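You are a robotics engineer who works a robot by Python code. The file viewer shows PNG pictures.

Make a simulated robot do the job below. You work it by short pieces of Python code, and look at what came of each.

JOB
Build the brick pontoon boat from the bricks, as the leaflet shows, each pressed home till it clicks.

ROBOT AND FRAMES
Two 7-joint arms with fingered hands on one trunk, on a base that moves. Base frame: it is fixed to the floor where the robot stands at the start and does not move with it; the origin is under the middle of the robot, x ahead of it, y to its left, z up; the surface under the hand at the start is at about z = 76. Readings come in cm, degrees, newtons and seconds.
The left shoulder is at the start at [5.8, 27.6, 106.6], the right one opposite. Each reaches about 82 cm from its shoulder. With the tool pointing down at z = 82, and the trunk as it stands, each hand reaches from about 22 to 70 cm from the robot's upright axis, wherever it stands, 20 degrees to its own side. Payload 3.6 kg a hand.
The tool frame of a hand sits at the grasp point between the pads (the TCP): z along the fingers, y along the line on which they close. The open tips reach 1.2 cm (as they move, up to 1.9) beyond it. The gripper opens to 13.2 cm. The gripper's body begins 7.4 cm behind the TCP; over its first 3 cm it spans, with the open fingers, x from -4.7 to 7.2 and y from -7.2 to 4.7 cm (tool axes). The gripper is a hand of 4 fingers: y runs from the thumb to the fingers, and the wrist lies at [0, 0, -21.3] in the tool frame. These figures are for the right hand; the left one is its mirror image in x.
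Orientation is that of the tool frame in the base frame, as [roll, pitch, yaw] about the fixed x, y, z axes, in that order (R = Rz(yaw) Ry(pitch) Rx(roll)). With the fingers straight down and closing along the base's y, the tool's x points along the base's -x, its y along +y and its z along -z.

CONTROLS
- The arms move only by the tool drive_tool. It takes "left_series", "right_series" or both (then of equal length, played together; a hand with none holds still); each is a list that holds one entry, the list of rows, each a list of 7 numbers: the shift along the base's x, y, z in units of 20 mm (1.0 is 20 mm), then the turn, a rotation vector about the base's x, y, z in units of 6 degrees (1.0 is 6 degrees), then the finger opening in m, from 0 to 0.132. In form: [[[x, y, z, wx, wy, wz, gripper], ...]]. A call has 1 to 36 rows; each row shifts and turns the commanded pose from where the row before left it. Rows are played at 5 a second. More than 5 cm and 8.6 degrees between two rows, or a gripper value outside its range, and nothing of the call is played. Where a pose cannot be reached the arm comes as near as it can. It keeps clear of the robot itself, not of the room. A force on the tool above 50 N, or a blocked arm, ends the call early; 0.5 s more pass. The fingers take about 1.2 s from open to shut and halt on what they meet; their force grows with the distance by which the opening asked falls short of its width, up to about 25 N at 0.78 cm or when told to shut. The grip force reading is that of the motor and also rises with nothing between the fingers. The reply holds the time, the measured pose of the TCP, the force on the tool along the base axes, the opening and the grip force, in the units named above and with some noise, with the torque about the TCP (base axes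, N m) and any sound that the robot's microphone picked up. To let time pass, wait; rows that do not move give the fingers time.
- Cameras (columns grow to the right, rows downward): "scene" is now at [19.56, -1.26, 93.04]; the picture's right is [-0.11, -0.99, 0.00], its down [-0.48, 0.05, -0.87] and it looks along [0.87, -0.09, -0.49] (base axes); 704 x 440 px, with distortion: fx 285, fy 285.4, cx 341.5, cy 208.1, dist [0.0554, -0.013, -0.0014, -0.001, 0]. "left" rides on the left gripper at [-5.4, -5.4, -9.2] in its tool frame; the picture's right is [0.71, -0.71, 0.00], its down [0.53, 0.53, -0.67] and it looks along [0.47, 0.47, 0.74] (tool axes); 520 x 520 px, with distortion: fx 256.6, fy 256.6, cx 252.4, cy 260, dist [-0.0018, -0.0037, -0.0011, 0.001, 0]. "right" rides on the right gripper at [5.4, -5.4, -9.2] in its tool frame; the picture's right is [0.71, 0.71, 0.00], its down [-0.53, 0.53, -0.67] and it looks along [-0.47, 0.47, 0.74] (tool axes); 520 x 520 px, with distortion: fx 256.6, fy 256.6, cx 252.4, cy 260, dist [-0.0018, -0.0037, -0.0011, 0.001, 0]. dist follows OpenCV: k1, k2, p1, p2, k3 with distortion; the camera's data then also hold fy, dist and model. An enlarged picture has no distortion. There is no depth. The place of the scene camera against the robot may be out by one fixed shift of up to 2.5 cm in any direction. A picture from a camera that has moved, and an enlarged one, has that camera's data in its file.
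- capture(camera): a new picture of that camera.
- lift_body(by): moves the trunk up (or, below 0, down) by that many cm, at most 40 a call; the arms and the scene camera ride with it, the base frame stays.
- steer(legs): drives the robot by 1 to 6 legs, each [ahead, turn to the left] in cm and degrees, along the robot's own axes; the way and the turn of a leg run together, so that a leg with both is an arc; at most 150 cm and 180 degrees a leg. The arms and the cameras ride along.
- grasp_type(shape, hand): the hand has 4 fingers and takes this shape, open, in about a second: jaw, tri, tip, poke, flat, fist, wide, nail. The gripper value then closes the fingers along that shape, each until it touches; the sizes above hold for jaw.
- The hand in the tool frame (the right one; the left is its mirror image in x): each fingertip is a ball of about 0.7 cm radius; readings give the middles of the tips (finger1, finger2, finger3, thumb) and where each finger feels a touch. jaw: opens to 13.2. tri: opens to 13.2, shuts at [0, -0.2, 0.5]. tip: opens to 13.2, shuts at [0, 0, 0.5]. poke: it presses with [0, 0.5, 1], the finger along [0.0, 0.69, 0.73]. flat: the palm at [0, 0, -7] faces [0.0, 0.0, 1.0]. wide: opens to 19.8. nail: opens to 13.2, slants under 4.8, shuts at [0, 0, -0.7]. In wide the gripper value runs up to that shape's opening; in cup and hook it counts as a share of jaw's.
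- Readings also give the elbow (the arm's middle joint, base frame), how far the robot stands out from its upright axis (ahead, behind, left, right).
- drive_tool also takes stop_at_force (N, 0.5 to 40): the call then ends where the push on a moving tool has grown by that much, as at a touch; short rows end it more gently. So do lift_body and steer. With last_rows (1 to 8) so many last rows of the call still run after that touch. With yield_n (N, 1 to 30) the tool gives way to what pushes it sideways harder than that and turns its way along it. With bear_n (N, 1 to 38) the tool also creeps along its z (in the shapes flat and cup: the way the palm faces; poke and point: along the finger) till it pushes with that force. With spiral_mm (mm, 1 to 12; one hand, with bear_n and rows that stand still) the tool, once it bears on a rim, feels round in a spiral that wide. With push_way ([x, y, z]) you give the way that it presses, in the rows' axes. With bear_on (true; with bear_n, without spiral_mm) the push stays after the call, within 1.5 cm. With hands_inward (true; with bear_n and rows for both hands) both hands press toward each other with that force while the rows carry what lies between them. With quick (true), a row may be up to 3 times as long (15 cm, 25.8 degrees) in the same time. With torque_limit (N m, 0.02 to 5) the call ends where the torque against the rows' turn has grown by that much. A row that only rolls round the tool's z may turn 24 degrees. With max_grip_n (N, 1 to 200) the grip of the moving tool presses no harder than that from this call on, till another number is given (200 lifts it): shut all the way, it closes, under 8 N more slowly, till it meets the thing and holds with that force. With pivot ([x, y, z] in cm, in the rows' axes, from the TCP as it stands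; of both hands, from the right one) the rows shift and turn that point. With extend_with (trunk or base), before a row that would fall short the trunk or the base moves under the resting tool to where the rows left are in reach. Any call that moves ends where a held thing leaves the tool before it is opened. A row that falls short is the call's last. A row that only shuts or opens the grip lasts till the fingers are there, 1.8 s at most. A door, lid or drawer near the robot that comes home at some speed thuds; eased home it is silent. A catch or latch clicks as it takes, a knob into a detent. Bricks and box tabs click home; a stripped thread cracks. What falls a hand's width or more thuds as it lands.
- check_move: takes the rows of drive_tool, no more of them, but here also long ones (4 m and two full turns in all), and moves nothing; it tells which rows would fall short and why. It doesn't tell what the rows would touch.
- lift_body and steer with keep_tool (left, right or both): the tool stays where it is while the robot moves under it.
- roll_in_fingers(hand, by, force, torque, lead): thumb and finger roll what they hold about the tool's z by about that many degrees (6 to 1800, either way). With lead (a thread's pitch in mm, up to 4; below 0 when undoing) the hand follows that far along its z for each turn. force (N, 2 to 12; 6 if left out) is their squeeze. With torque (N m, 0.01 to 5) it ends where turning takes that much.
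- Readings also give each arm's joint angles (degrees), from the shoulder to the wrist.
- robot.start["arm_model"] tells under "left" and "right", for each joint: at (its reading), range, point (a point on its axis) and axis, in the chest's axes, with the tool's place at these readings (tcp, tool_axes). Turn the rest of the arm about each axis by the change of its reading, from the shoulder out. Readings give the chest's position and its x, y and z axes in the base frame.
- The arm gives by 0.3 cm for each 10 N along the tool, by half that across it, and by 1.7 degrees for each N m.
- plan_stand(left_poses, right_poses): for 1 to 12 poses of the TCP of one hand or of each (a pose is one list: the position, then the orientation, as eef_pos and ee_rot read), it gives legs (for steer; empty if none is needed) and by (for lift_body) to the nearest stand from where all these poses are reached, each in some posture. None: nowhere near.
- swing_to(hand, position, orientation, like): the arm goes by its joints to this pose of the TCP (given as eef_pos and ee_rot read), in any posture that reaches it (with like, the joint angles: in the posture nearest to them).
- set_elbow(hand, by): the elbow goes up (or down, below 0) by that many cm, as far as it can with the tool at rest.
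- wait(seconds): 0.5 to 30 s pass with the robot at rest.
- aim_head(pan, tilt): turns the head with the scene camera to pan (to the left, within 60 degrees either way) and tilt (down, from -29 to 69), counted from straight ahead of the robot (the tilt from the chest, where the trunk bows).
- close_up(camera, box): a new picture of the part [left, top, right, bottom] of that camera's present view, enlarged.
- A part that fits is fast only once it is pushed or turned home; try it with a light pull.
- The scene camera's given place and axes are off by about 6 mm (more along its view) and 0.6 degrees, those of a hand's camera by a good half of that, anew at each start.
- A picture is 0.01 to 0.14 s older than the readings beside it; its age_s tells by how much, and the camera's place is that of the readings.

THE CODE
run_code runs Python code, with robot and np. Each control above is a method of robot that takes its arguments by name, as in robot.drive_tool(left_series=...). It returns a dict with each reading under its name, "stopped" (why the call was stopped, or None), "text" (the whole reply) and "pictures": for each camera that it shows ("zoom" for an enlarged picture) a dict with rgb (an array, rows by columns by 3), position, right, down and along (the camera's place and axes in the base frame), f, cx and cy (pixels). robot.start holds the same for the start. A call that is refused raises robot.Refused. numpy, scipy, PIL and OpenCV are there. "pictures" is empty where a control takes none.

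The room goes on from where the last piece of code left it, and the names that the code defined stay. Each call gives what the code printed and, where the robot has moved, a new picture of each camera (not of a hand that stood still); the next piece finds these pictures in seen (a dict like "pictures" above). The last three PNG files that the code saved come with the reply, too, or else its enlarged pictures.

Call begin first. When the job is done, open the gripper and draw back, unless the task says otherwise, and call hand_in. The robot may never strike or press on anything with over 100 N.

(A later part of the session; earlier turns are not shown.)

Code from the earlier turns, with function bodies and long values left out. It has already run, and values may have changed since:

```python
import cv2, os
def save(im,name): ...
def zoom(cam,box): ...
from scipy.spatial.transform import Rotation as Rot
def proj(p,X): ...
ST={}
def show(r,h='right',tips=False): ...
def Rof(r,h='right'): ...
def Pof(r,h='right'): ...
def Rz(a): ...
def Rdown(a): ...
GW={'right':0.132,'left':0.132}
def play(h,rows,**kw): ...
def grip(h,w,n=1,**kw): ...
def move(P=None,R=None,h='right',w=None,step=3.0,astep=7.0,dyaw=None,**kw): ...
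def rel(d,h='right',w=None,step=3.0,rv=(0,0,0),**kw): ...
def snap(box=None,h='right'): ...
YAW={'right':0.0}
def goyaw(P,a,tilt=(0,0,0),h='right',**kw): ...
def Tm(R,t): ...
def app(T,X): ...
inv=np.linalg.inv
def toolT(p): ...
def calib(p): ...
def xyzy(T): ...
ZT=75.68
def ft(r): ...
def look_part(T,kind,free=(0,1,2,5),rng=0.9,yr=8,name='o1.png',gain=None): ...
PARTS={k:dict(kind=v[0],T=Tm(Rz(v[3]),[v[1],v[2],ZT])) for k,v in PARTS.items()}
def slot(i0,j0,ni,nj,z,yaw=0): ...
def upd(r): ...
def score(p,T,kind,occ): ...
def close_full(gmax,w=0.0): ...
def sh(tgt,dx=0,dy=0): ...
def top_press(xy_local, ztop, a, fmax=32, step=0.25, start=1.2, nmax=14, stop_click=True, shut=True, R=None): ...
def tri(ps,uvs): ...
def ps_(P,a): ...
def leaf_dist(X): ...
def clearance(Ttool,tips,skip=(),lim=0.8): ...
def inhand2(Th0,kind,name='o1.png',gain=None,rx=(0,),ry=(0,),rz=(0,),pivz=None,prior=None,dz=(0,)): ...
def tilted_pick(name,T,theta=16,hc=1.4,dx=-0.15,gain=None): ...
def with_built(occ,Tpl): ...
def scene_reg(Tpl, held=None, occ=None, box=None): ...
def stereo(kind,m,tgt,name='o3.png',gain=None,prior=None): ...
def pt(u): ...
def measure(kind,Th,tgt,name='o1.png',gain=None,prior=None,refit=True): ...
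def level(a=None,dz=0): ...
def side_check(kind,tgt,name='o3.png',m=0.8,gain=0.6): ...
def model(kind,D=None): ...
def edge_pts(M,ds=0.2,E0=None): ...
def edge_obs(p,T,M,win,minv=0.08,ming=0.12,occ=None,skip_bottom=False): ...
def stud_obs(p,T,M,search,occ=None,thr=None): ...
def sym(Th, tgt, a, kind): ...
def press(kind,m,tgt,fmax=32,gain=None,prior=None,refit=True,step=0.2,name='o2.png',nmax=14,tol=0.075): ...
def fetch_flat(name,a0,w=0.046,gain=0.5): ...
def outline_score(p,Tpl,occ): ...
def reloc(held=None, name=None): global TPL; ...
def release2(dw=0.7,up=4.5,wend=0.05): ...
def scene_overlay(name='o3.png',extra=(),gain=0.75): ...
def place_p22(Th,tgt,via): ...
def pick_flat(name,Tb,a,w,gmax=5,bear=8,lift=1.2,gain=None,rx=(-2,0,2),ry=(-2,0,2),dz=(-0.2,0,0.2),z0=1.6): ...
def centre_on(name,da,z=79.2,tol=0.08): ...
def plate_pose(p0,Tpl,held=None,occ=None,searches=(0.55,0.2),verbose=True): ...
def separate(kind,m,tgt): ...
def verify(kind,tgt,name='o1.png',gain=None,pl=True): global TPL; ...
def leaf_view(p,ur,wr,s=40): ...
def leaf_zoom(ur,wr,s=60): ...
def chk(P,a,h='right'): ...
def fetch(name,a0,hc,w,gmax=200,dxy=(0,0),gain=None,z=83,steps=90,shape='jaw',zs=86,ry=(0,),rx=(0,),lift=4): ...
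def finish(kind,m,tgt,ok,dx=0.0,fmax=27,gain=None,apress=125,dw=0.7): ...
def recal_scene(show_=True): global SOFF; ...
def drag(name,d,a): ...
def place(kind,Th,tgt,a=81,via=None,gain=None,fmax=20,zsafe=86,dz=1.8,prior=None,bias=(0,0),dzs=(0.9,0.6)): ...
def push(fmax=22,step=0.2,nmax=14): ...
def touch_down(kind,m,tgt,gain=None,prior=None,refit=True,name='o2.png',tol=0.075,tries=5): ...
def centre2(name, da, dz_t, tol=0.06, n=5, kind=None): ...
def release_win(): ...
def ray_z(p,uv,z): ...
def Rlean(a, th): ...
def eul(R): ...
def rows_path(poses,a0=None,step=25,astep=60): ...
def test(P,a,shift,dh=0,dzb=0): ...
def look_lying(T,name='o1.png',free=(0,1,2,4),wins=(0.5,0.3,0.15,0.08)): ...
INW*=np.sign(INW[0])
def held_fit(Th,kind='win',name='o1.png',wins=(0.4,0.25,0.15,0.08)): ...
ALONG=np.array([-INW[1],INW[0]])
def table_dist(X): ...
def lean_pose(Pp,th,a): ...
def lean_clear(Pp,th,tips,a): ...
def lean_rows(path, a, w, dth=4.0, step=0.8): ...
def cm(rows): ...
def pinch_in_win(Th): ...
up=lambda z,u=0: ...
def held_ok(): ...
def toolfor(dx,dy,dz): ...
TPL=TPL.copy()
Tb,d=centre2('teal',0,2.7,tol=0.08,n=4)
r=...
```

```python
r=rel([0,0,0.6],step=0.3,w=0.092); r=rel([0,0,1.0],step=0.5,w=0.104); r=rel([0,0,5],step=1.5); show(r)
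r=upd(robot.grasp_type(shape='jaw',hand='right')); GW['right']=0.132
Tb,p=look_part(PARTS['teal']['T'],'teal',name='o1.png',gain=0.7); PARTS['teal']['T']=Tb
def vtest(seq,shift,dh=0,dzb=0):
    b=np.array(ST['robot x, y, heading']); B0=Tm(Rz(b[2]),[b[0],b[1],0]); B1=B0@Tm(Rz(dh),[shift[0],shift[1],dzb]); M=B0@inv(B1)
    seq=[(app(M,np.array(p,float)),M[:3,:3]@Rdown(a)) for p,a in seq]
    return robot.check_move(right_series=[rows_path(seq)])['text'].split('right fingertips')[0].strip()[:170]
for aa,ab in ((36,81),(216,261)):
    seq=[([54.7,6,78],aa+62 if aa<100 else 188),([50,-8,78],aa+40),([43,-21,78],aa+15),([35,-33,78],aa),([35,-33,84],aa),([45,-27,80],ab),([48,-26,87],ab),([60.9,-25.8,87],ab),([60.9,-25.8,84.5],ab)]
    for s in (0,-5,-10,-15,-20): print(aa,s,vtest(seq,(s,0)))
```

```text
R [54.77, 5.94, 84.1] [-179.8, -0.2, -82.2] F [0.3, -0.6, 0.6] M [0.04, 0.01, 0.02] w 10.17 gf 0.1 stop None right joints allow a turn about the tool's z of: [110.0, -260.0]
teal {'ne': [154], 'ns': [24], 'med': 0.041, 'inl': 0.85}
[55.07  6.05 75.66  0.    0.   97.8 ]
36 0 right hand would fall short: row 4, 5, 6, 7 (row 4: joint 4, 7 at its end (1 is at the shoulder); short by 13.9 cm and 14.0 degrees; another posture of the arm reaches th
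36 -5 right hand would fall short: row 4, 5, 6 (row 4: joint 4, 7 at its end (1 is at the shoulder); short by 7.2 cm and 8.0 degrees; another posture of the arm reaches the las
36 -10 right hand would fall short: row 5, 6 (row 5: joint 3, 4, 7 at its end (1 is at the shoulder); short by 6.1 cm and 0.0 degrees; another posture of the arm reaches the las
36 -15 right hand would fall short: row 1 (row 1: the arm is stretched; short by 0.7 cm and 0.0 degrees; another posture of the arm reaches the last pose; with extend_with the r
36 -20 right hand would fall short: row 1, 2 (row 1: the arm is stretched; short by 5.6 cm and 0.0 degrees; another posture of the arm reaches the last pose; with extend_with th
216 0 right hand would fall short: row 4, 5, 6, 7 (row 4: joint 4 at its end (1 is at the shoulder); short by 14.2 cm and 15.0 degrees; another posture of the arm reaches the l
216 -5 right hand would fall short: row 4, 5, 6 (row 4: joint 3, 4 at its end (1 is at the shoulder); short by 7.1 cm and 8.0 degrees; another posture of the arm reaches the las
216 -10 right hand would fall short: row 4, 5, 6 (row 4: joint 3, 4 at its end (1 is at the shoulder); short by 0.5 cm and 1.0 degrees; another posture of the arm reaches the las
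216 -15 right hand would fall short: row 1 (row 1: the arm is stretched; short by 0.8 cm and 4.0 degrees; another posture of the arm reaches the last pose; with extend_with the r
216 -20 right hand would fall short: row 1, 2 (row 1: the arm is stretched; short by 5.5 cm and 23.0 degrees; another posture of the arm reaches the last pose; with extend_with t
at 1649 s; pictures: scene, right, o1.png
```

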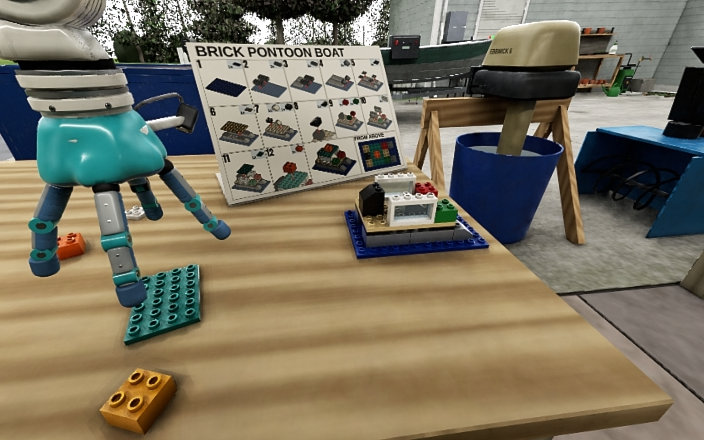

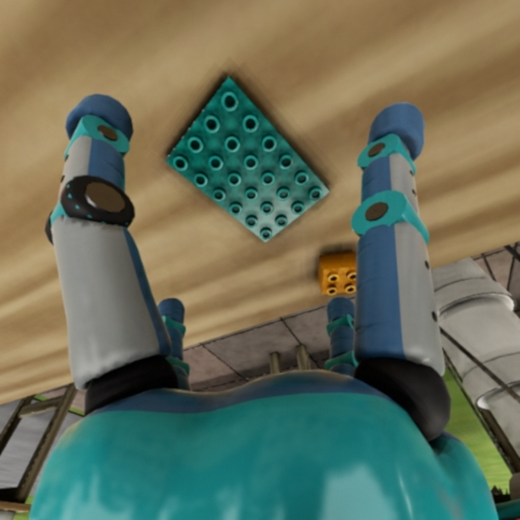

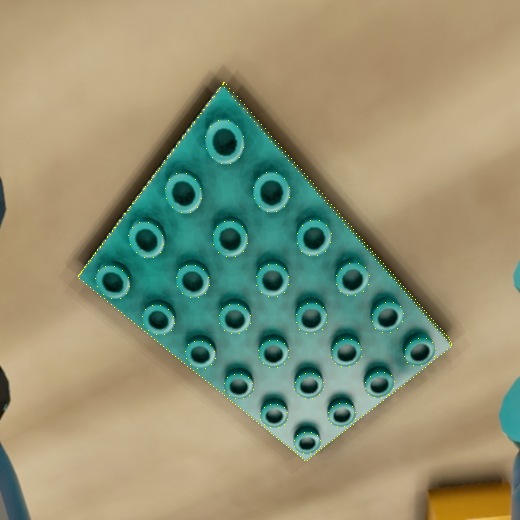

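```python
WD=0.018
def slide_start(name,da):
    Tb=PARTS[name]['T']; a=xyzy(Tb)[5]+da
    r=goyaw(np.r_[Tb[:2,3],max(Pof(ST)[2],81)],a,w=0.07); r=goyaw(np.r_[Tb[:2,3],80.5],a,step=1.5)
    Tb,d=centre2(name,da,4.0,tol=0.1,n=3)
    r=grip('right',WD,n=5,max_grip_n=10); ft(r)
    r=rel([0,0,-0.9],step=0.5,stop_at_force=3); r=rel([0,0,-1.4],step=0.1,stop_at_force=2.5); show(r); ft(r)
    return r['stopped'] is not None
def slide_to(name,xy,dyaw,step=0.6,bear=4):
    Tb=PARTS[name]['T']; T0=Tm(Rof(ST),Pof(ST)); d=np.r_[np.array(xy)-Tb[:2,3],0]
    n=int(max(np.ceil(np.linalg.norm(d)/step),np.ceil(abs(dyaw)/2.5),1)); rows=[list(d/n/2)+[0,0,dyaw/n/6,WD]]*n+[[0,0,0,0,0,0,WD]]*2
    r=play('right',rows,bear_n=bear); show(r); YAW['right']+=dyaw
    T=Tm(Rof(ST),Pof(ST))@inv(T0)@Tb; PARTS[name]['T']=Tm(Rz(xyzy(T)[5]),[T[0,3],T[1,3],ZT]); print('should be',xyzy(PARTS[name]['T']))
def slide_end(name,nm='o1.png'):
    r=rel([0,0,1.2],step=0.3); r=rel([0,0,2.5],step=1); r=grip('right',0.10,n=4)
    Tb,p=look_part(PARTS[name]['T'],PARTS[name]['kind'],name=nm,gain=0.7,yr=10); PARTS[name]['T']=Tb; return Tb,p
if slide_start('teal',90):
    slide_to('teal',[52,-3],-10); 
    if not ST['last']['stopped']: slide_to('teal',[46,-14],-25)
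    Tb,p=slide_end('teal')
```

```text
teal {'ne': [96], 'ns': [20], 'med': 0.047, 'inl': 0.82}
[55.09  5.96 75.72  0.    0.   97.96]
  in tool [  0.26  -0.04   4.77 179.9    0.1  -90.06] e [ 0.25  0.06 -0.77] 0.06
teal {'ne': [102], 'ns': [22], 'med': 0.044, 'inl': 0.83}
[55.21  6.08 75.63  0.    0.   97.98]
  in tool [ -0.05   0.03   4.06 179.9    0.1  -90.08] e [-0.05 -0.05 -0.06] 0.08
[[1.63, 0.0, 0.45], [-0.01, 1.58, 0.49], [-1.57, -0.02, 0.54], [-0.02, -1.64, 0.51]] 1.76 0.2 None
R [55.25, 6.14, 77.93] [179.9, 0.1, 7.9] F [-0.6, 0.3, 2.1] M [0.01, 0.01, -0.04] w 1.74 gf 0.0 stop stopped in row 12 (right hand): the force on the tool changed by as much as was asked; the commanded pose now lies on the row's line, as far along as the tool got right_touch: [-, [-0.03, 1.34, 1.35], -, [0.11, -1.62, 1.22]] | right joints allow a turn about the tool's z of: [170.0, -170.0] | stopped in row 12 (right hand): the force on the tool changed by as much as was asked; the commanded pose now lies on the row's line, as far along as the tool got
[[1.63, 0.0, 0.45], [-0.01, 1.58, 0.49], [-1.57, -0.02, 0.54], [-0.02, -1.64, 0.51]] 1.74 0.0 [None, [-0.03, 1.34, 1.35], None, [0.11, -1.62, 1.22]]
R [52.0, -2.83, 77.95] [-179.6, -0.1, -2.0] F [0.1, 2.0, 4.4] M [0.01, -0.01, -0.03] w 1.75 gf 0.0 stop None left_mean force: [0.4, -0.33, -0.02] | right_mean force: [0.22, 1.46, 4.8] | right_touch: [[1.72, 0.35, 1.21], [-0.04, 1.79, 1.12], [-1.59, 0.21, 1.2], [-0.18, -1.72, 1.31]] | right joints allow a turn about the tool's z of: [150.0, -190.0]
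should be [51.96 -2.86 75.68  0.    0.   88.08]
R [46.05, -13.99, 77.96] [180.0, -0.2, -27.4] F [1.0, 0.1, 6.5] M [-0.04, -0.02, -0.01] w 1.71 gf 0.0 stop None left_mean force: [-0.05, 0.31, -0.21] | right_mean force: [0.5, 1.11, 4.95] | right_touch: [[1.47, -0.02, 1.35], [-0.04, 1.59, 1.4], [-2.13, 0.39, 0.99], -] | right joints allow a turn about the tool's z of: [120.0, -250.0]
should be [ 46.   -14.02  75.68   0.     0.    62.68]
teal {'ne': [132], 'ns': [24], 'med': 0.028, 'inl': 0.86}
[ 46.13 -14.2   75.65   0.     0.    61.65]
at 1674 s; pictures: scene, right, o1.png
```

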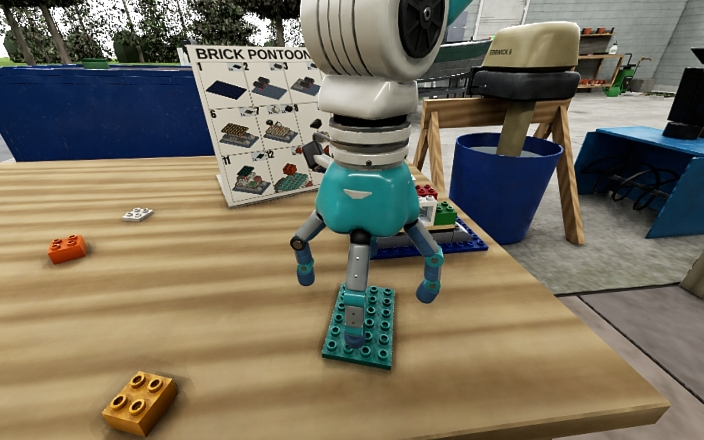

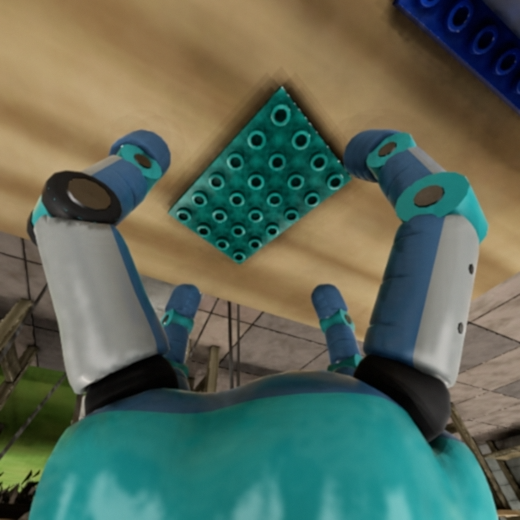

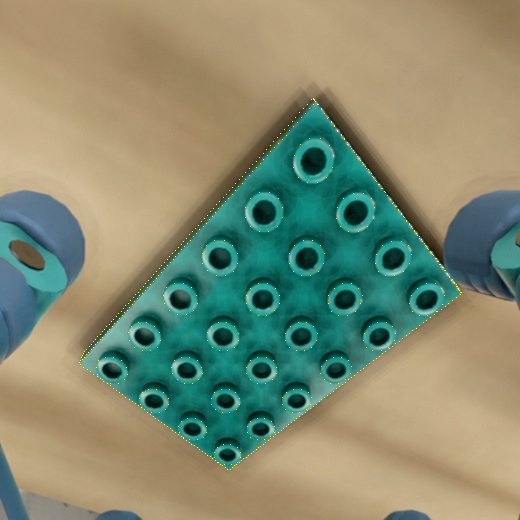

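```python
r=rel([0,0,5],step=2); r=upd(robot.steer(legs=[[-16,0]])); print(r['robot x, y, heading'])
r=upd(robot.aim_head(pan=-48,tilt=28))
r=goyaw([36,-32,84],126,w=0.13); show(r)
pw=calib(snap()); im=pw['rgb'].copy()
C0=np.array([32.0,-35.2])
for dv in (ALONG,INW):
    for s in np.arange(0,14,0.5):
        u=proj(pw,np.array([np.r_[C0+dv*s,ZT]]))[0]; cv2.circle(im,(int(round(u[0])),int(round(u[1]))),1,(255,0,0),-1)
save(cv2.resize(im,(1040,1040)),'o1.png'); print(ALONG,INW)
```

```text
[-6.74, -14.23, 31.7]
R [36.12, -31.95, 83.87] [179.8, -0.1, -53.7] F [1.0, -0.7, 0.0] M [0.0, -0.01, 0.02] w 13.01 gf 0.1 stop None right joints allow a turn about the tool's z of: [110.0, -230.0]
[0.164 0.987] [ 0.987 -0.164]
at 1681 s; pictures: scene, right, left, o1.png
```

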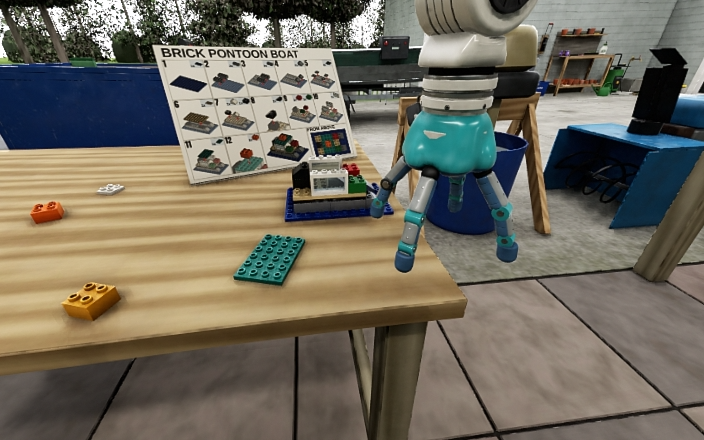

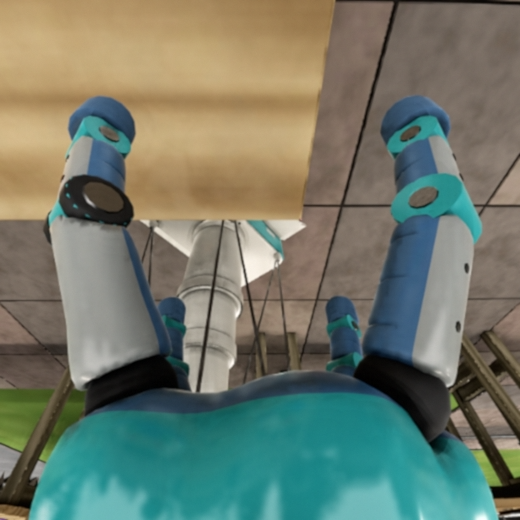

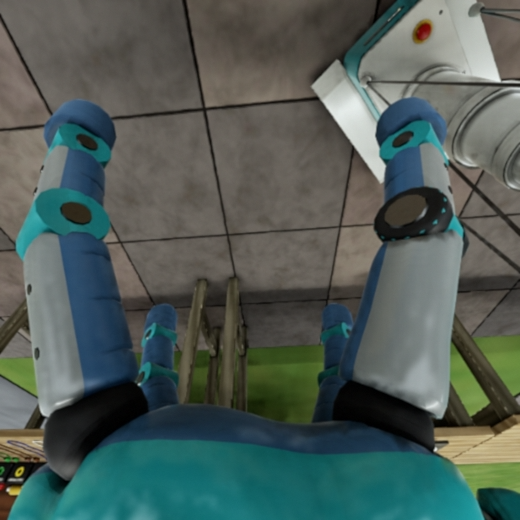

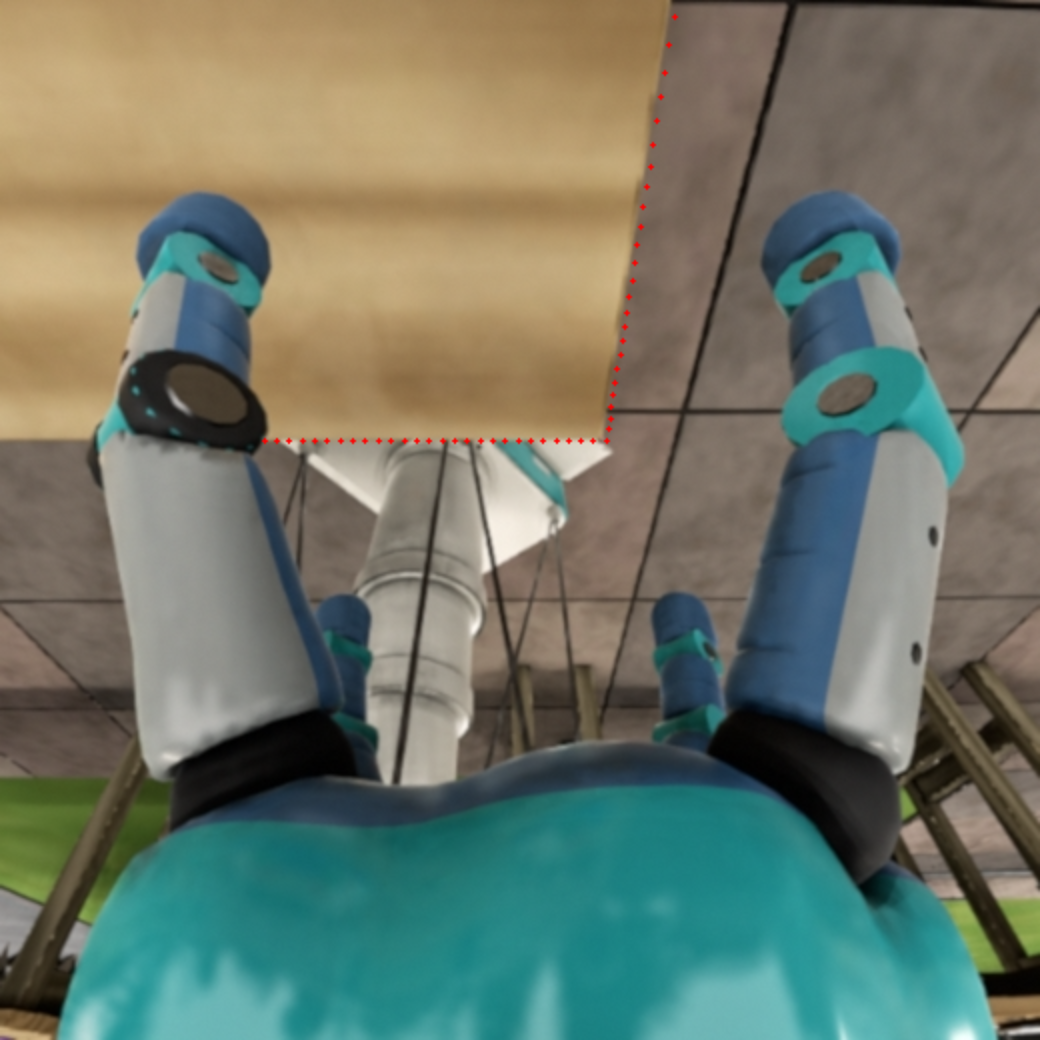

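```python
C0=np.array([32.02,-35.1]); BIS=(ALONG+INW)/np.sqrt(2); aB=np.degrees(np.arctan2(BIS[1],BIS[0])); G=C0+BIS*4.0; print(aB,G)
print(vtest([([46,-14,80],152),([46,-14,78],152),(np.r_[G+BIS*4,78],126),(np.r_[G,78],126),(np.r_[G,82],80),(np.r_[G,82],36),(np.r_[G,76.8],36),(np.r_[G+BIS*8,78],50),([48,-26,80],81),([48,-26,87],81),([60.9,-25.8,87],81),([60.9,-25.8,84.5],81)],(0,0)))
Tb=PARTS['teal']['T']; r=goyaw(np.r_[Tb[:2,3],83],xyzy(Tb)[5]+90,w=0.1)
if slide_start('teal',90):
    slide_to('teal',G+BIS*4.0,aB-xyzy(PARTS['teal']['T'])[5])
    Tb,p=slide_end('teal')
```

```text
35.58757170773287 [ 35.273 -32.772]
every row is in reach
teal {'ne': [98], 'ns': [20], 'med': 0.03, 'inl': 0.88}
[ 46.11 -14.11  75.72   0.     0.    61.81]
  in tool [   0.01   -0.09    4.9  -179.9     0.3   -89.91] e [ 0.05  0.04 -0.9 ] -0.09
teal {'ne': [99], 'ns': [22], 'med': 0.037, 'inl': 0.88}
[ 46.07 -14.05  75.65   0.     0.    61.83]
  in tool [  -0.1    -0.03    4.06 -179.8     0.3   -89.93] e [-0.07  0.05 -0.06] -0.07
[[1.5, -0.03, 0.51], [0.01, 1.63, 0.55], [-1.52, 0.0, 0.54], [0.08, -1.56, 0.53]] 1.8 0.0 None
R [46.1, -14.19, 77.94] [179.8, -0.2, -28.2] F [0.1, 0.6, 1.8] M [0.03, 0.01, -0.03] w 1.8 gf 0.0 stop stopped in row 11 (right hand): the force on the tool changed by as much as was asked; the commanded pose now lies on the row's line, as far along as the tool got right_touch: [[2.17, -0.08, 0.97], -, -, [-0.17, -1.67, 1.34]] | right joints allow a turn about the tool's z of: [140.0, -200.0] | stopped in row 11 (right hand): the force on the tool changed by as much as was asked; the commanded pose now lies on the row's line, as far along as the tool got
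[[1.5, -0.03, 0.51], [0.01, 1.63, 0.55], [-1.52, 0.0, 0.54], [-0.05, -1.52, 0.47]] 1.8 0.0 [[2.17, -0.08, 0.97], None, None, [-0.17, -1.67, 1.34]]
R [38.68, -30.6, 78.04] [-179.9, -0.1, -54.8] F [2.1, 1.1, 4.1] M [0.0, 0.03, 0.04] w 1.86 gf 0.0 stop None left_mean force: [0.38, 0.38, 0.4] | right_mean force: [1.2, 1.5, 4.27] | right_touch: [[1.78, 0.12, 1.09], [0.12, 1.86, 1.15], [-1.79, 0.22, 1.2], -] | right joints allow a turn about the tool's z of: [110.0, -240.0]
should be [ 38.72 -30.45  75.68   0.     0.    35.23]
teal {'ne': [137], 'ns': [23], 'med': 0.029, 'inl': 0.87}
[ 38.44 -30.75  75.67   0.     0.    34.69]
at 1704 s; pictures: scene, right, o1.png
```

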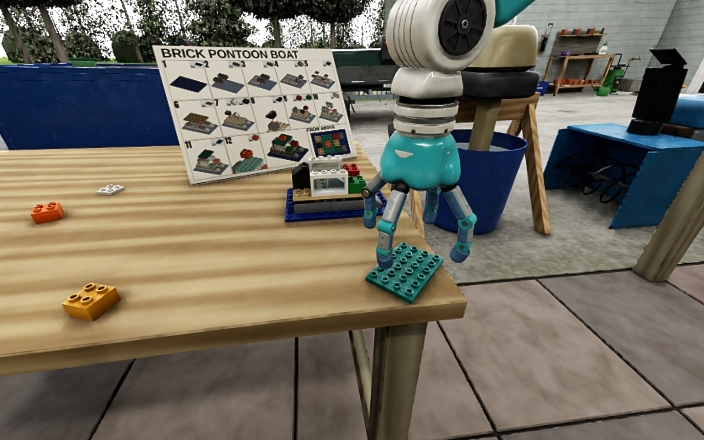

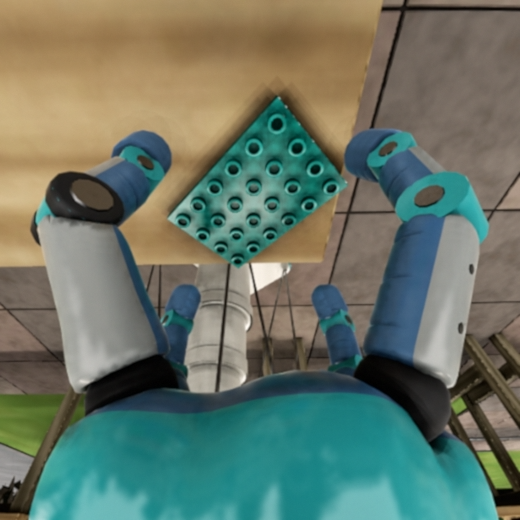

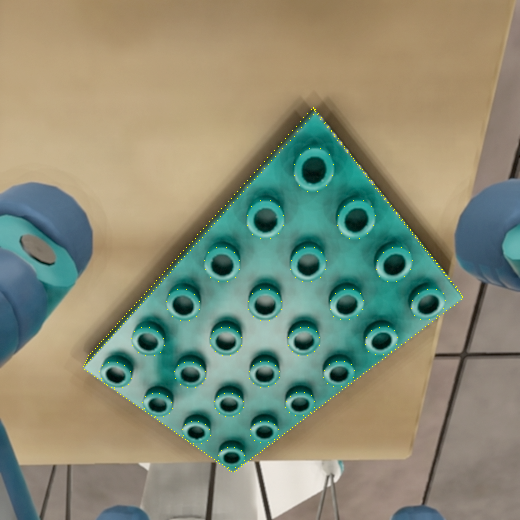

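```python
if slide_start('teal',90):
    slide_to('teal',G+BIS*0.3,aB-xyzy(PARTS['teal']['T'])[5],step=0.35,bear=3)
    Tb,p=slide_end('teal'); q=Tb[:2,3]-C0; print('from front edge',q@INW,'from right edge',q@ALONG,'d',q@BIS)
```

```text
teal {'ne': [98], 'ns': [20], 'med': 0.034, 'inl': 0.87}
[ 38.48 -30.58  75.61   0.     0.    34.68]
  in tool [ -0.04  -0.11   4.72 179.8   -0.2  -89.98] e [ 0.07  0.12 -0.72] -0.02
teal {'ne': [102], 'ns': [20], 'med': 0.038, 'inl': 0.86}
[ 38.41 -30.63  75.84   0.     0.    34.68]
  in tool [  0.15  -0.07   4.11 179.8   -0.2  -89.98] e [ 0.15 -0.06 -0.11] -0.02
teal {'ne': [104], 'ns': [20], 'med': 0.032, 'inl': 0.87}
[ 38.47 -30.66  75.76   0.     0.    34.73]
  in tool [ -0.08   0.01   4.   179.8   -0.2  -90.03] e [-0.05  0.07 -0.  ] 0.03
[[1.45, 0.0, 0.55], [-0.04, 1.55, 0.52], [-1.55, -0.02, 0.41], [0.02, -1.6, 0.49]] 1.76 0.0 None
R [38.46, -30.57, 77.87] [-179.8, 0.2, -55.3] F [0.3, 0.3, 3.0] M [0.01, -0.01, -0.02] w 1.77 gf 0.1 stop stopped in row 10 (right hand): the force on the tool changed by as much as was asked; the commanded pose now lies on the row's line, as far along as the tool got right_touch: [[1.43, 0.15, 1.29], -, [-1.44, 0.21, 1.28], -] | right joints allow a turn about the tool's z of: [110.0, -240.0] | stopped in row 10 (right hand): the force on the tool changed by as much as was asked; the commanded pose now lies on the row's line, as far along as the tool got
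[[1.45, 0.0, 0.55], [-0.04, 1.55, 0.52], [-1.55, -0.02, 0.41], [0.02, -1.6, 0.49]] 1.77 0.1 [[1.43, 0.15, 1.29], None, [-1.44, 0.21, 1.28], None]
R [35.49, -32.65, 77.92] [-179.9, 0.2, -54.7] F [1.3, 0.9, 3.5] M [-0.01, 0.0, -0.02] w 1.84 gf 0.0 stop None left_mean force: [0.15, -0.03, 0.08] | right_mean force: [0.55, 0.77, 2.85] | right_touch: [[1.67, 0.18, 1.21], [0.13, 2.04, 1.01], [-1.56, 0.06, 1.29], -] | right joints allow a turn about the tool's z of: [110.0, -250.0]
should be [ 35.5  -32.74  75.68   0.     0.    35.33]
teal {'ne': [129], 'ns': [24], 'med': 0.028, 'inl': 0.93}
[ 35.4  -32.75  75.6    0.     0.    33.87]
from front edge 2.954607908637258 from right edge 2.8749484950048343 d 4.122118864324786
at 1721 s; pictures: scene, right, o1.png
```

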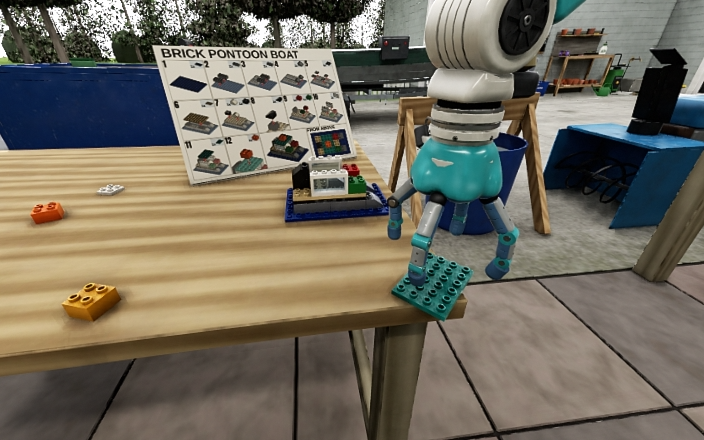

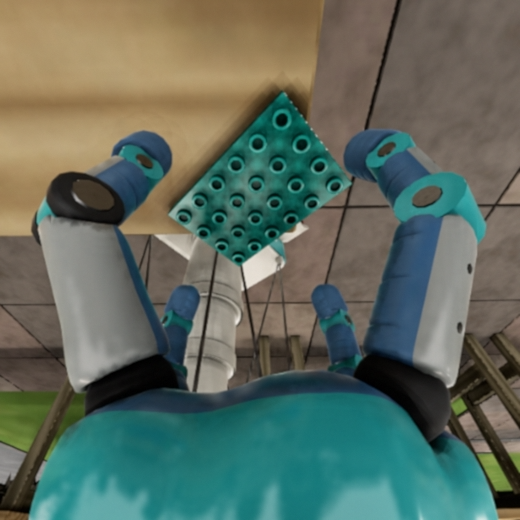

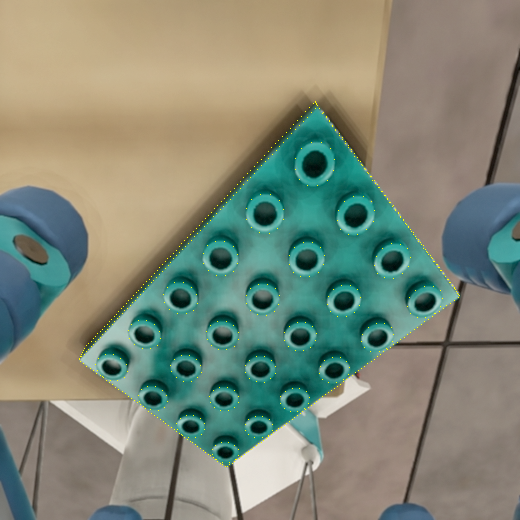

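```python
r=rel([0,0,3],step=1.5); r=upd(robot.grasp_type(shape='tip',hand='right')); GW['right']=0.132
aT=xyzy(Tb)[5]; r=goyaw(np.r_[Tb[:2,3],82],aT,w=0.11); show(r)
Rp=Rlean(aT,-5); r=move(np.r_[Tb[:2,3],79.0],Rp,step=1,stop_at_force=3)
def servo_pinch(name,ploc,lean,tol=0.06,n=6,name_img=None):
    # bring the point between the tips (0.77 along the tool as the camera sees it) to ploc in the part's frame
    Tb=PARTS[name]['T']
    for k in range(n):
        Tb,p=look_part(Tb,PARTS[name]['kind'],name=name_img,rng=0.5,yr=2,gain=0.7); Tt=toolT(p); q=app(inv(Tb)@Tt,[0,0,0.77]); e=Tb[:3,:3]@(np.array(ploc)-q)
        rv=Rot.from_matrix(Rlean(xyzy(Tb)[5],lean)@Tt[:3,:3].T).as_rotvec(degrees=True); print('   pinch at',q.round(2),rv.round(1))
        if np.hypot(*e[:2])<0.13 and abs(e[2])<tol and np.linalg.norm(rv)<0.8: break
        r=rel(e*0.8,rv=rv*0.8 if np.linalg.norm(rv)>0.5 else (0,0,0),step=0.3,stop_at_force=2.5)
        if r['stopped']: show(r); return None,None
    PARTS[name]['T']=Tb; return Tb,inv(Tt)@Tb
Tb,d=servo_pinch('teal',[-0.15,0,1.2],-5,tol=0.15,n=2)
Tb,d=servo_pinch('teal',[-0.15,0,0.33],-5,name_img='o1.png'); show(ST['last']); ft(ST['last'])
save(zoom('scene',[370,225,500,335])['rgb'],'o2.png')
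```

```text
R [35.4, -32.77, 81.94] [179.8, 0.3, -145.9] F [0.2, -0.3, 0.0] M [-0.01, -0.01, -0.02] w 10.92 gf 0.1 stop None right joints allow a turn about the tool's z of: [20.0, -330.0]
teal {'ne': [129], 'ns': [24], 'med': 0.031, 'inl': 0.83}
[ 35.4  -32.67  75.76   0.     0.    33.84]
   pinch at [0.19 0.16 2.6 ] [ 0.4 -0.4  0. ]
teal {'ne': [122], 'ns': [24], 'med': 0.033, 'inl': 0.89}
[ 35.34 -32.81  75.7    0.     0.    33.91]
   pinch at [-0.11  0.02  1.52] [-0.   0.2  0. ]
teal {'ne': [121], 'ns': [24], 'med': 0.037, 'inl': 0.88}
[ 35.39 -32.74  75.81   0.     0.    33.9 ]
   pinch at [-0.23  0.02  1.21] [0.  0.1 0. ]
teal {'ne': [119], 'ns': [24], 'med': 0.048, 'inl': 0.91}
[ 35.44 -32.94  75.71   0.     0.    33.77]
   pinch at [-0.17 -0.02  0.6 ] [-0.2  0.2 -0. ]
teal {'ne': [119], 'ns': [24], 'med': 0.037, 'inl': 0.88}
[ 35.36 -32.8   75.67   0.     0.    33.82]
   pinch at [-0.15  0.03  0.3 ] [-0.   0.2  0. ]
R [35.16, -32.89, 76.74] [-179.9, 5.2, -146.2] F [0.1, 0.4, -0.7] M [0.0, 0.01, 0.01] w 10.92 gf 0.1 stop None left_mean force: [0.05, 0.43, 0.4] | right_mean force: [0.17, -0.24, -0.04]
[[9.27, 0.01, -0.7], [-0.06, 6.23, 0.49], [-9.23, 0.04, -0.59], [0.02, -6.07, 0.5]] 10.92 0.1 None
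at 1734 s; pictures: scene, right, o1.png, o2.png
```

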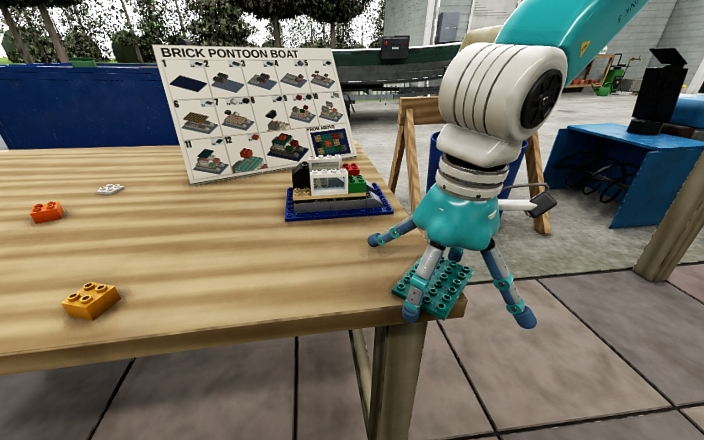

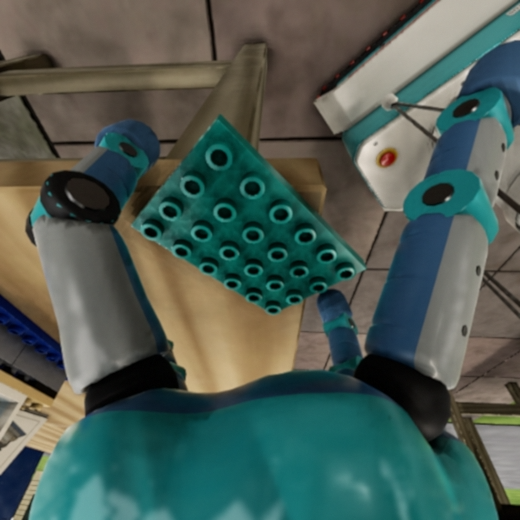

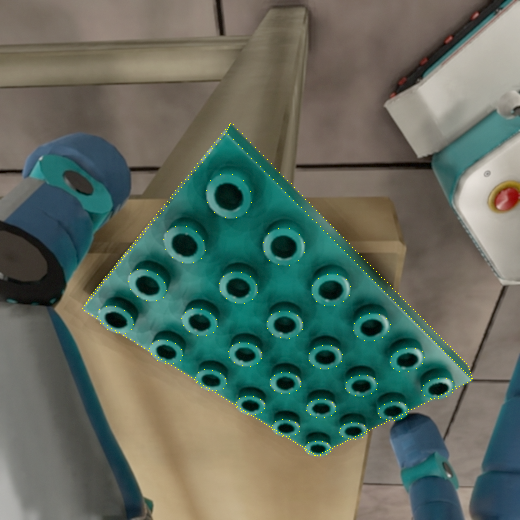

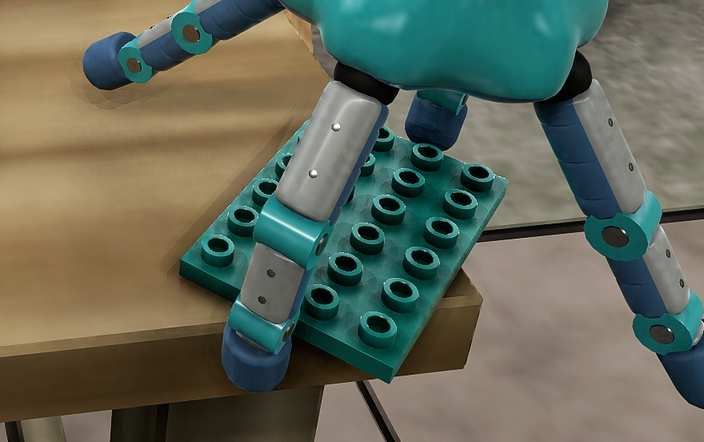

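```python
Th0=d.copy()
r=play('right',[[0,0,0,0,0,0,x] for x in (0.104,0.099)]+[[0,0,0,0,0,0,0.099]]*2); ft(r)
r=grip('right',0.0,n=8,max_grip_n=8); ft(r); print(r['right_eef_pos'],r.get('right_mean force'))
r=grip('right',0.0,n=6); ft(r); print(r['right_eef_pos'],r.get('right_mean force'))
Th=held_fit(Th0,'teal')
save(zoom('scene',[370,225,500,335])['rgb'],'o2.png')
```

```text
[[9.29, -0.01, -0.63], [-0.01, 5.67, 0.52], [-9.59, -0.05, -0.87], [-0.04, -5.53, 0.52]] 9.81 0.0 None
[[7.84, 0.0, 0.29], [0.08, 5.14, 0.53], [-7.87, 0.01, 0.33], [-0.01, -5.26, 0.49]] 9.73 8.0 [None, [0.0, 4.77, 0.54], None, [-0.05, -4.81, 0.5]]
[35.16, -32.89, 76.73] [0.0, 0.02, -0.08]
[[7.84, 0.0, 0.29], [0.08, 5.14, 0.53], [-7.71, -0.01, 0.32], [-0.01, -5.26, 0.49]] 9.78 8.2 [None, [0.03, 4.74, 0.55], None, [-0.04, -4.9, 0.5]]
[35.16, -32.89, 76.73] [-0.09, 0.1, 0.07]
  held [152] [24] 0.89 [  -0.13   -0.07    1.06  179.99   -5.4  -179.99] change [ 0.01 -0.04  0.03 -0.11  0.2  -0.03]
at 1739 s; pictures: scene, right, o1.png, o2.png
```

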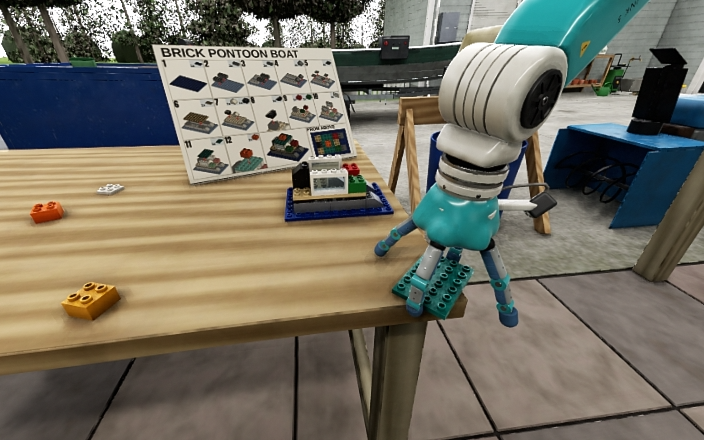

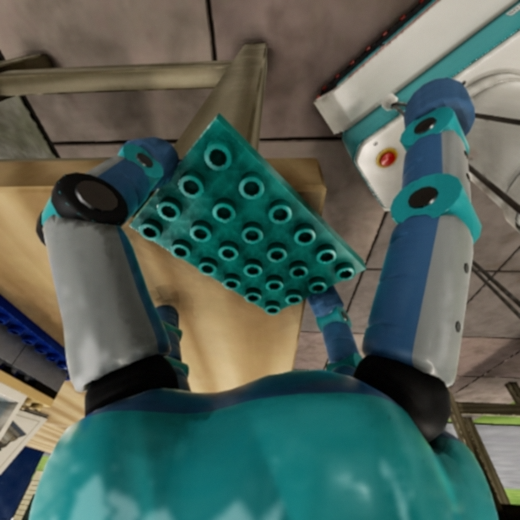

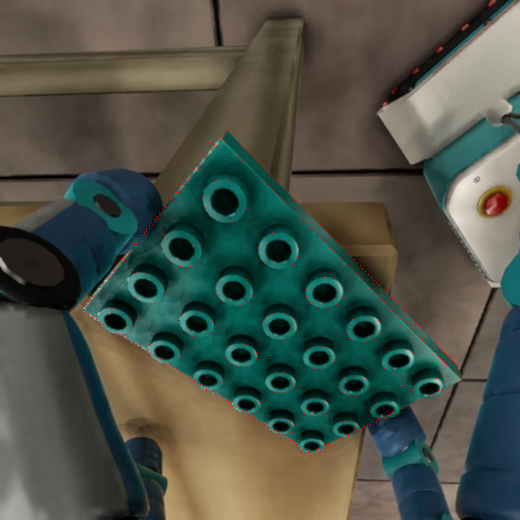

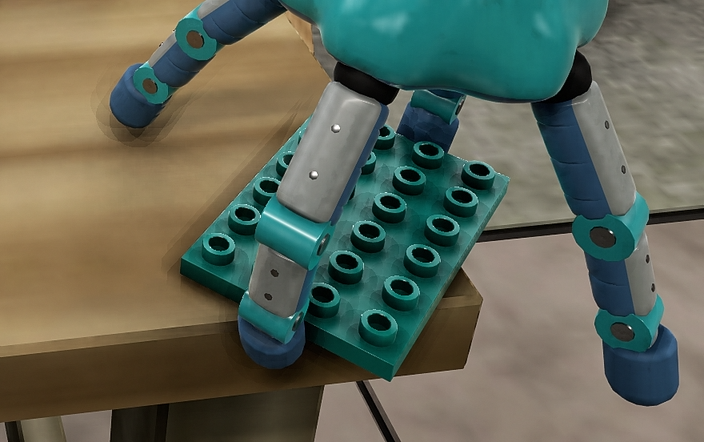

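```python
r=rel([0,0,0.5],step=0.2,stop_at_force=4); ft(r)
if held_ok():
    r=rel([0,0,0.6],step=0.3); r=rel(np.r_[BIS*7,0.1],step=0.7,stop_at_force=4); ft(r); show(r)
    PARTS['teal']['used']=True
    Th=held_fit(Th,'teal',name=None)
    r=grip('right',0.0,n=5,max_grip_n=11)
    r=play('right',[[0.4,0,0,0,0,0,0],[-0.4,0,0,0,0,0,0],[0,0.4,0,0,0,0,0],[0,-0.4,0,0,0,0,0],[0,0,0.3,0,0,0,0],[0,0,-0.3,0,0,0,0]]*2); r=upd(robot.wait(seconds=8.0)); ft(r)
    Th=held_fit(Th,'teal'); print(app(inv(Th),[0,0,0.77]).round(2))
```

```text
[[7.84, 0.0, 0.29], [0.08, 5.14, 0.53], [-7.71, -0.01, 0.32], [-0.01, -5.26, 0.49]] 9.78 8.3 [None, [0.02, 4.7, 0.4], None, [-0.06, -4.88, 0.46]]
[[7.84, 0.0, 0.29], [0.08, 5.14, 0.53], [-7.71, -0.01, 0.32], [-0.01, -5.26, 0.49]] 9.78 8.7 [None, [0.03, 4.74, 0.51], None, [-0.05, -4.89, 0.6]]
R [40.96, -28.9, 77.98] [-179.9, 5.3, -146.2] F [0.5, 0.0, -0.4] M [0.04, 0.0, 0.03] w 9.78 gf 8.7 stop None right_touch: [-, [0.03, 4.74, 0.51], -, [-0.05, -4.89, 0.6]] | right joints allow a turn about the tool's z of: [20.0, -340.0]
  held [149] [24] 0.92 [  -0.13   -0.07    1.05 -179.99   -5.36  180.  ] change [-0.    0.    0.    0.03 -0.04  0.01]
[[7.62, 0.05, 0.41], [0.08, 5.14, 0.53], [-7.52, 0.07, 0.4], [-0.01, -5.26, 0.49]] 9.67 11.2 [None, [0.12, 4.67, 0.48], None, [-0.11, -4.89, 0.51]]
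  held [150] [24] 0.92 [  -0.13   -0.07    1.05  179.97   -5.43 -179.96] change [-0.   -0.01  0.   -0.04  0.07 -0.04]
[-0.15  0.07  0.27]
at 1757 s; pictures: scene, right, o1.png
```

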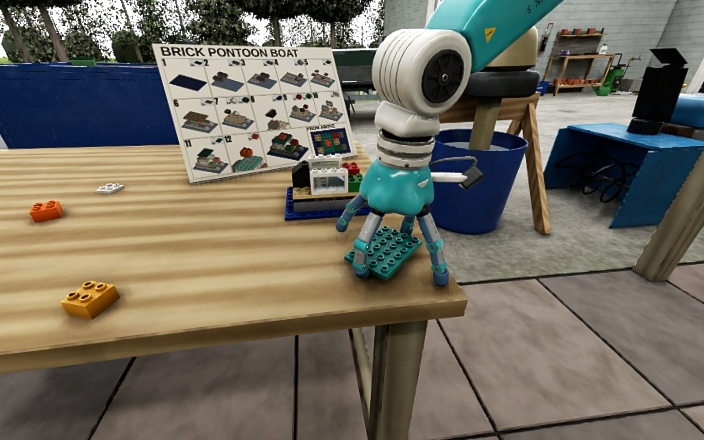

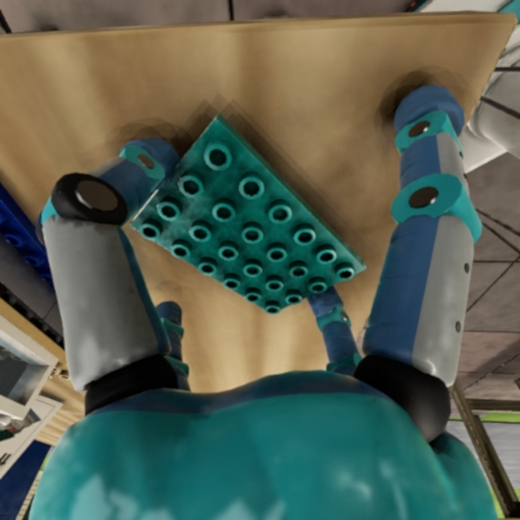

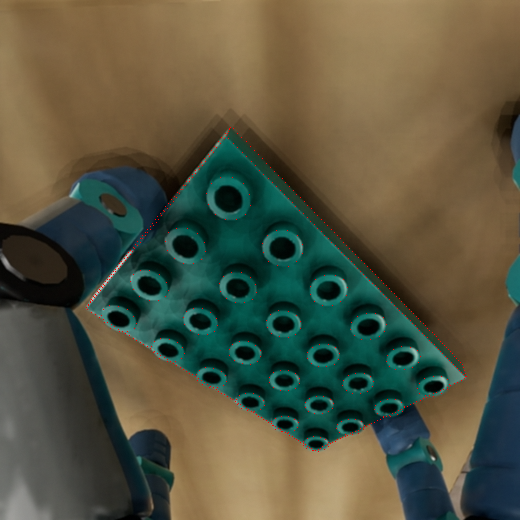

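```python
tgt=slot(3,1,4,6,7.68); Th=sym(Th,tgt,81,'teal')
for q in ((0.3,-15,-6.3),(0.3,-14,2.2),(0.3,-7,2.2),(0.3,-3,2.2),(0.3,0,2.2),(0,0,0.4),(0,0,0)):
    Tt=toolfor(*q); Tt[2,3]-=0.27; print(q,Tt[:3,3].round(1),clearance(Tt,ST['right_fingertips'],skip=['teal'],lim=1.5))
T1=toolfor(0.3,-16,-6.2); r=move(T1[:3,3],T1[:3,:3],step=1.0,astep=4); YAW['right']=81; show(r)
for q,kw in (((0.3,-15,2.3),dict(step=1.2)),((0.3,0,2.3),dict(step=0.8,stop_at_force=3))):
    if not held_ok(): break
    T1=toolfor(*q); r=move(T1[:3,3],T1[:3,:3],**kw); show(r)
if held_ok():
    print(reloc(held=('teal',Th),name='o1.png'),xyzy(TPL)); recal_scene(); m=measure('teal',Th,tgt,name='o2.png',gain=0.7); separate('teal',m,tgt)
```

```text
(0.3, -15, -6.3) [ 46.  -23.9  77.8] {'table': 0.27}
(0.3, -14, 2.2) [ 46.9 -24.   86.3] {}
(0.3, -7, 2.2) [ 53.9 -25.2  86.3] {}
(0.3, -3, 2.2) [ 57.8 -25.9  86.3] {}
(0.3, 0, 2.2) [ 60.8 -26.3  86.3] {'B17win': 1.45, 'B18win': 1.42}
(0, 0, 0.4) [ 60.8 -26.1  84.5] {'B17win': 0.04, 'B18win': 0.02}
(0, 0, 0) [ 60.8 -26.1  84.1] {'B17win': -0.25, 'B18win': -0.25}
R [44.73, -23.67, 78.19] [179.9, 5.5, -99.3] F [-0.6, 0.7, 0.0] M [0.04, -0.03, 0.01] w 9.67 gf 11.2 stop None right_touch: [-, [-0.02, 4.73, 0.46], -, [-0.01, -4.88, 0.47]] | right joints allow a turn about the tool's z of: [70.0, -270.0]
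R [45.98, -23.99, 86.85] [179.9, 5.2, -99.5] F [0.1, 0.5, 0.2] M [0.0, -0.01, -0.03] w 9.67 gf 10.7 stop None right_touch: [-, [-0.03, 4.7, 0.45], -, [-0.06, -4.9, 0.5]] | right joints allow a turn about the tool's z of: [80.0, -260.0]
R [60.78, -26.31, 86.5] [179.8, 5.5, -99.6] F [-0.2, -0.2, 0.9] M [-0.03, -0.01, -0.02] w 9.67 gf 11.0 stop None right_touch: [-, [0.03, 4.73, 0.48], -, [-0.04, -4.91, 0.51]] | right joints allow a turn about the tool's z of: [120.0, -230.0]
  plate n=26/27 med=0.12 [ 60.52 -27.27  75.75  -0.19   0.01 -99.56]  outline [((0, 0), 163), ((0, -1), 139), ((-1, -1), 122)]
(0, 0) [ 60.52 -27.27  75.68   0.     0.   -99.56]
  scene shift [-0.02 -0.08  0.  ] [-1.036  0.779  1.406]
  plate n=28/29 med=0.14 [ 60.54 -27.27  75.74  -0.1    0.02 -99.58] scene n=36 0.10
    held [151, 142] [24, 15] 0.81 [ -0.12  -0.08   1.04 179.89   5.69   0.01]  ERR [ 0.38  0.13  2.07 -0.11 -0.21 -0.02]
    hand 0.83 [ 0.37  0.13  2.06 -0.18 -0.2  -0.01]
    scene 0.82 [ 0.39  0.21  2.05 -0.09 -0.17 -0.01]
at 1770 s; pictures: scene, right, o1.png, o2.png
```

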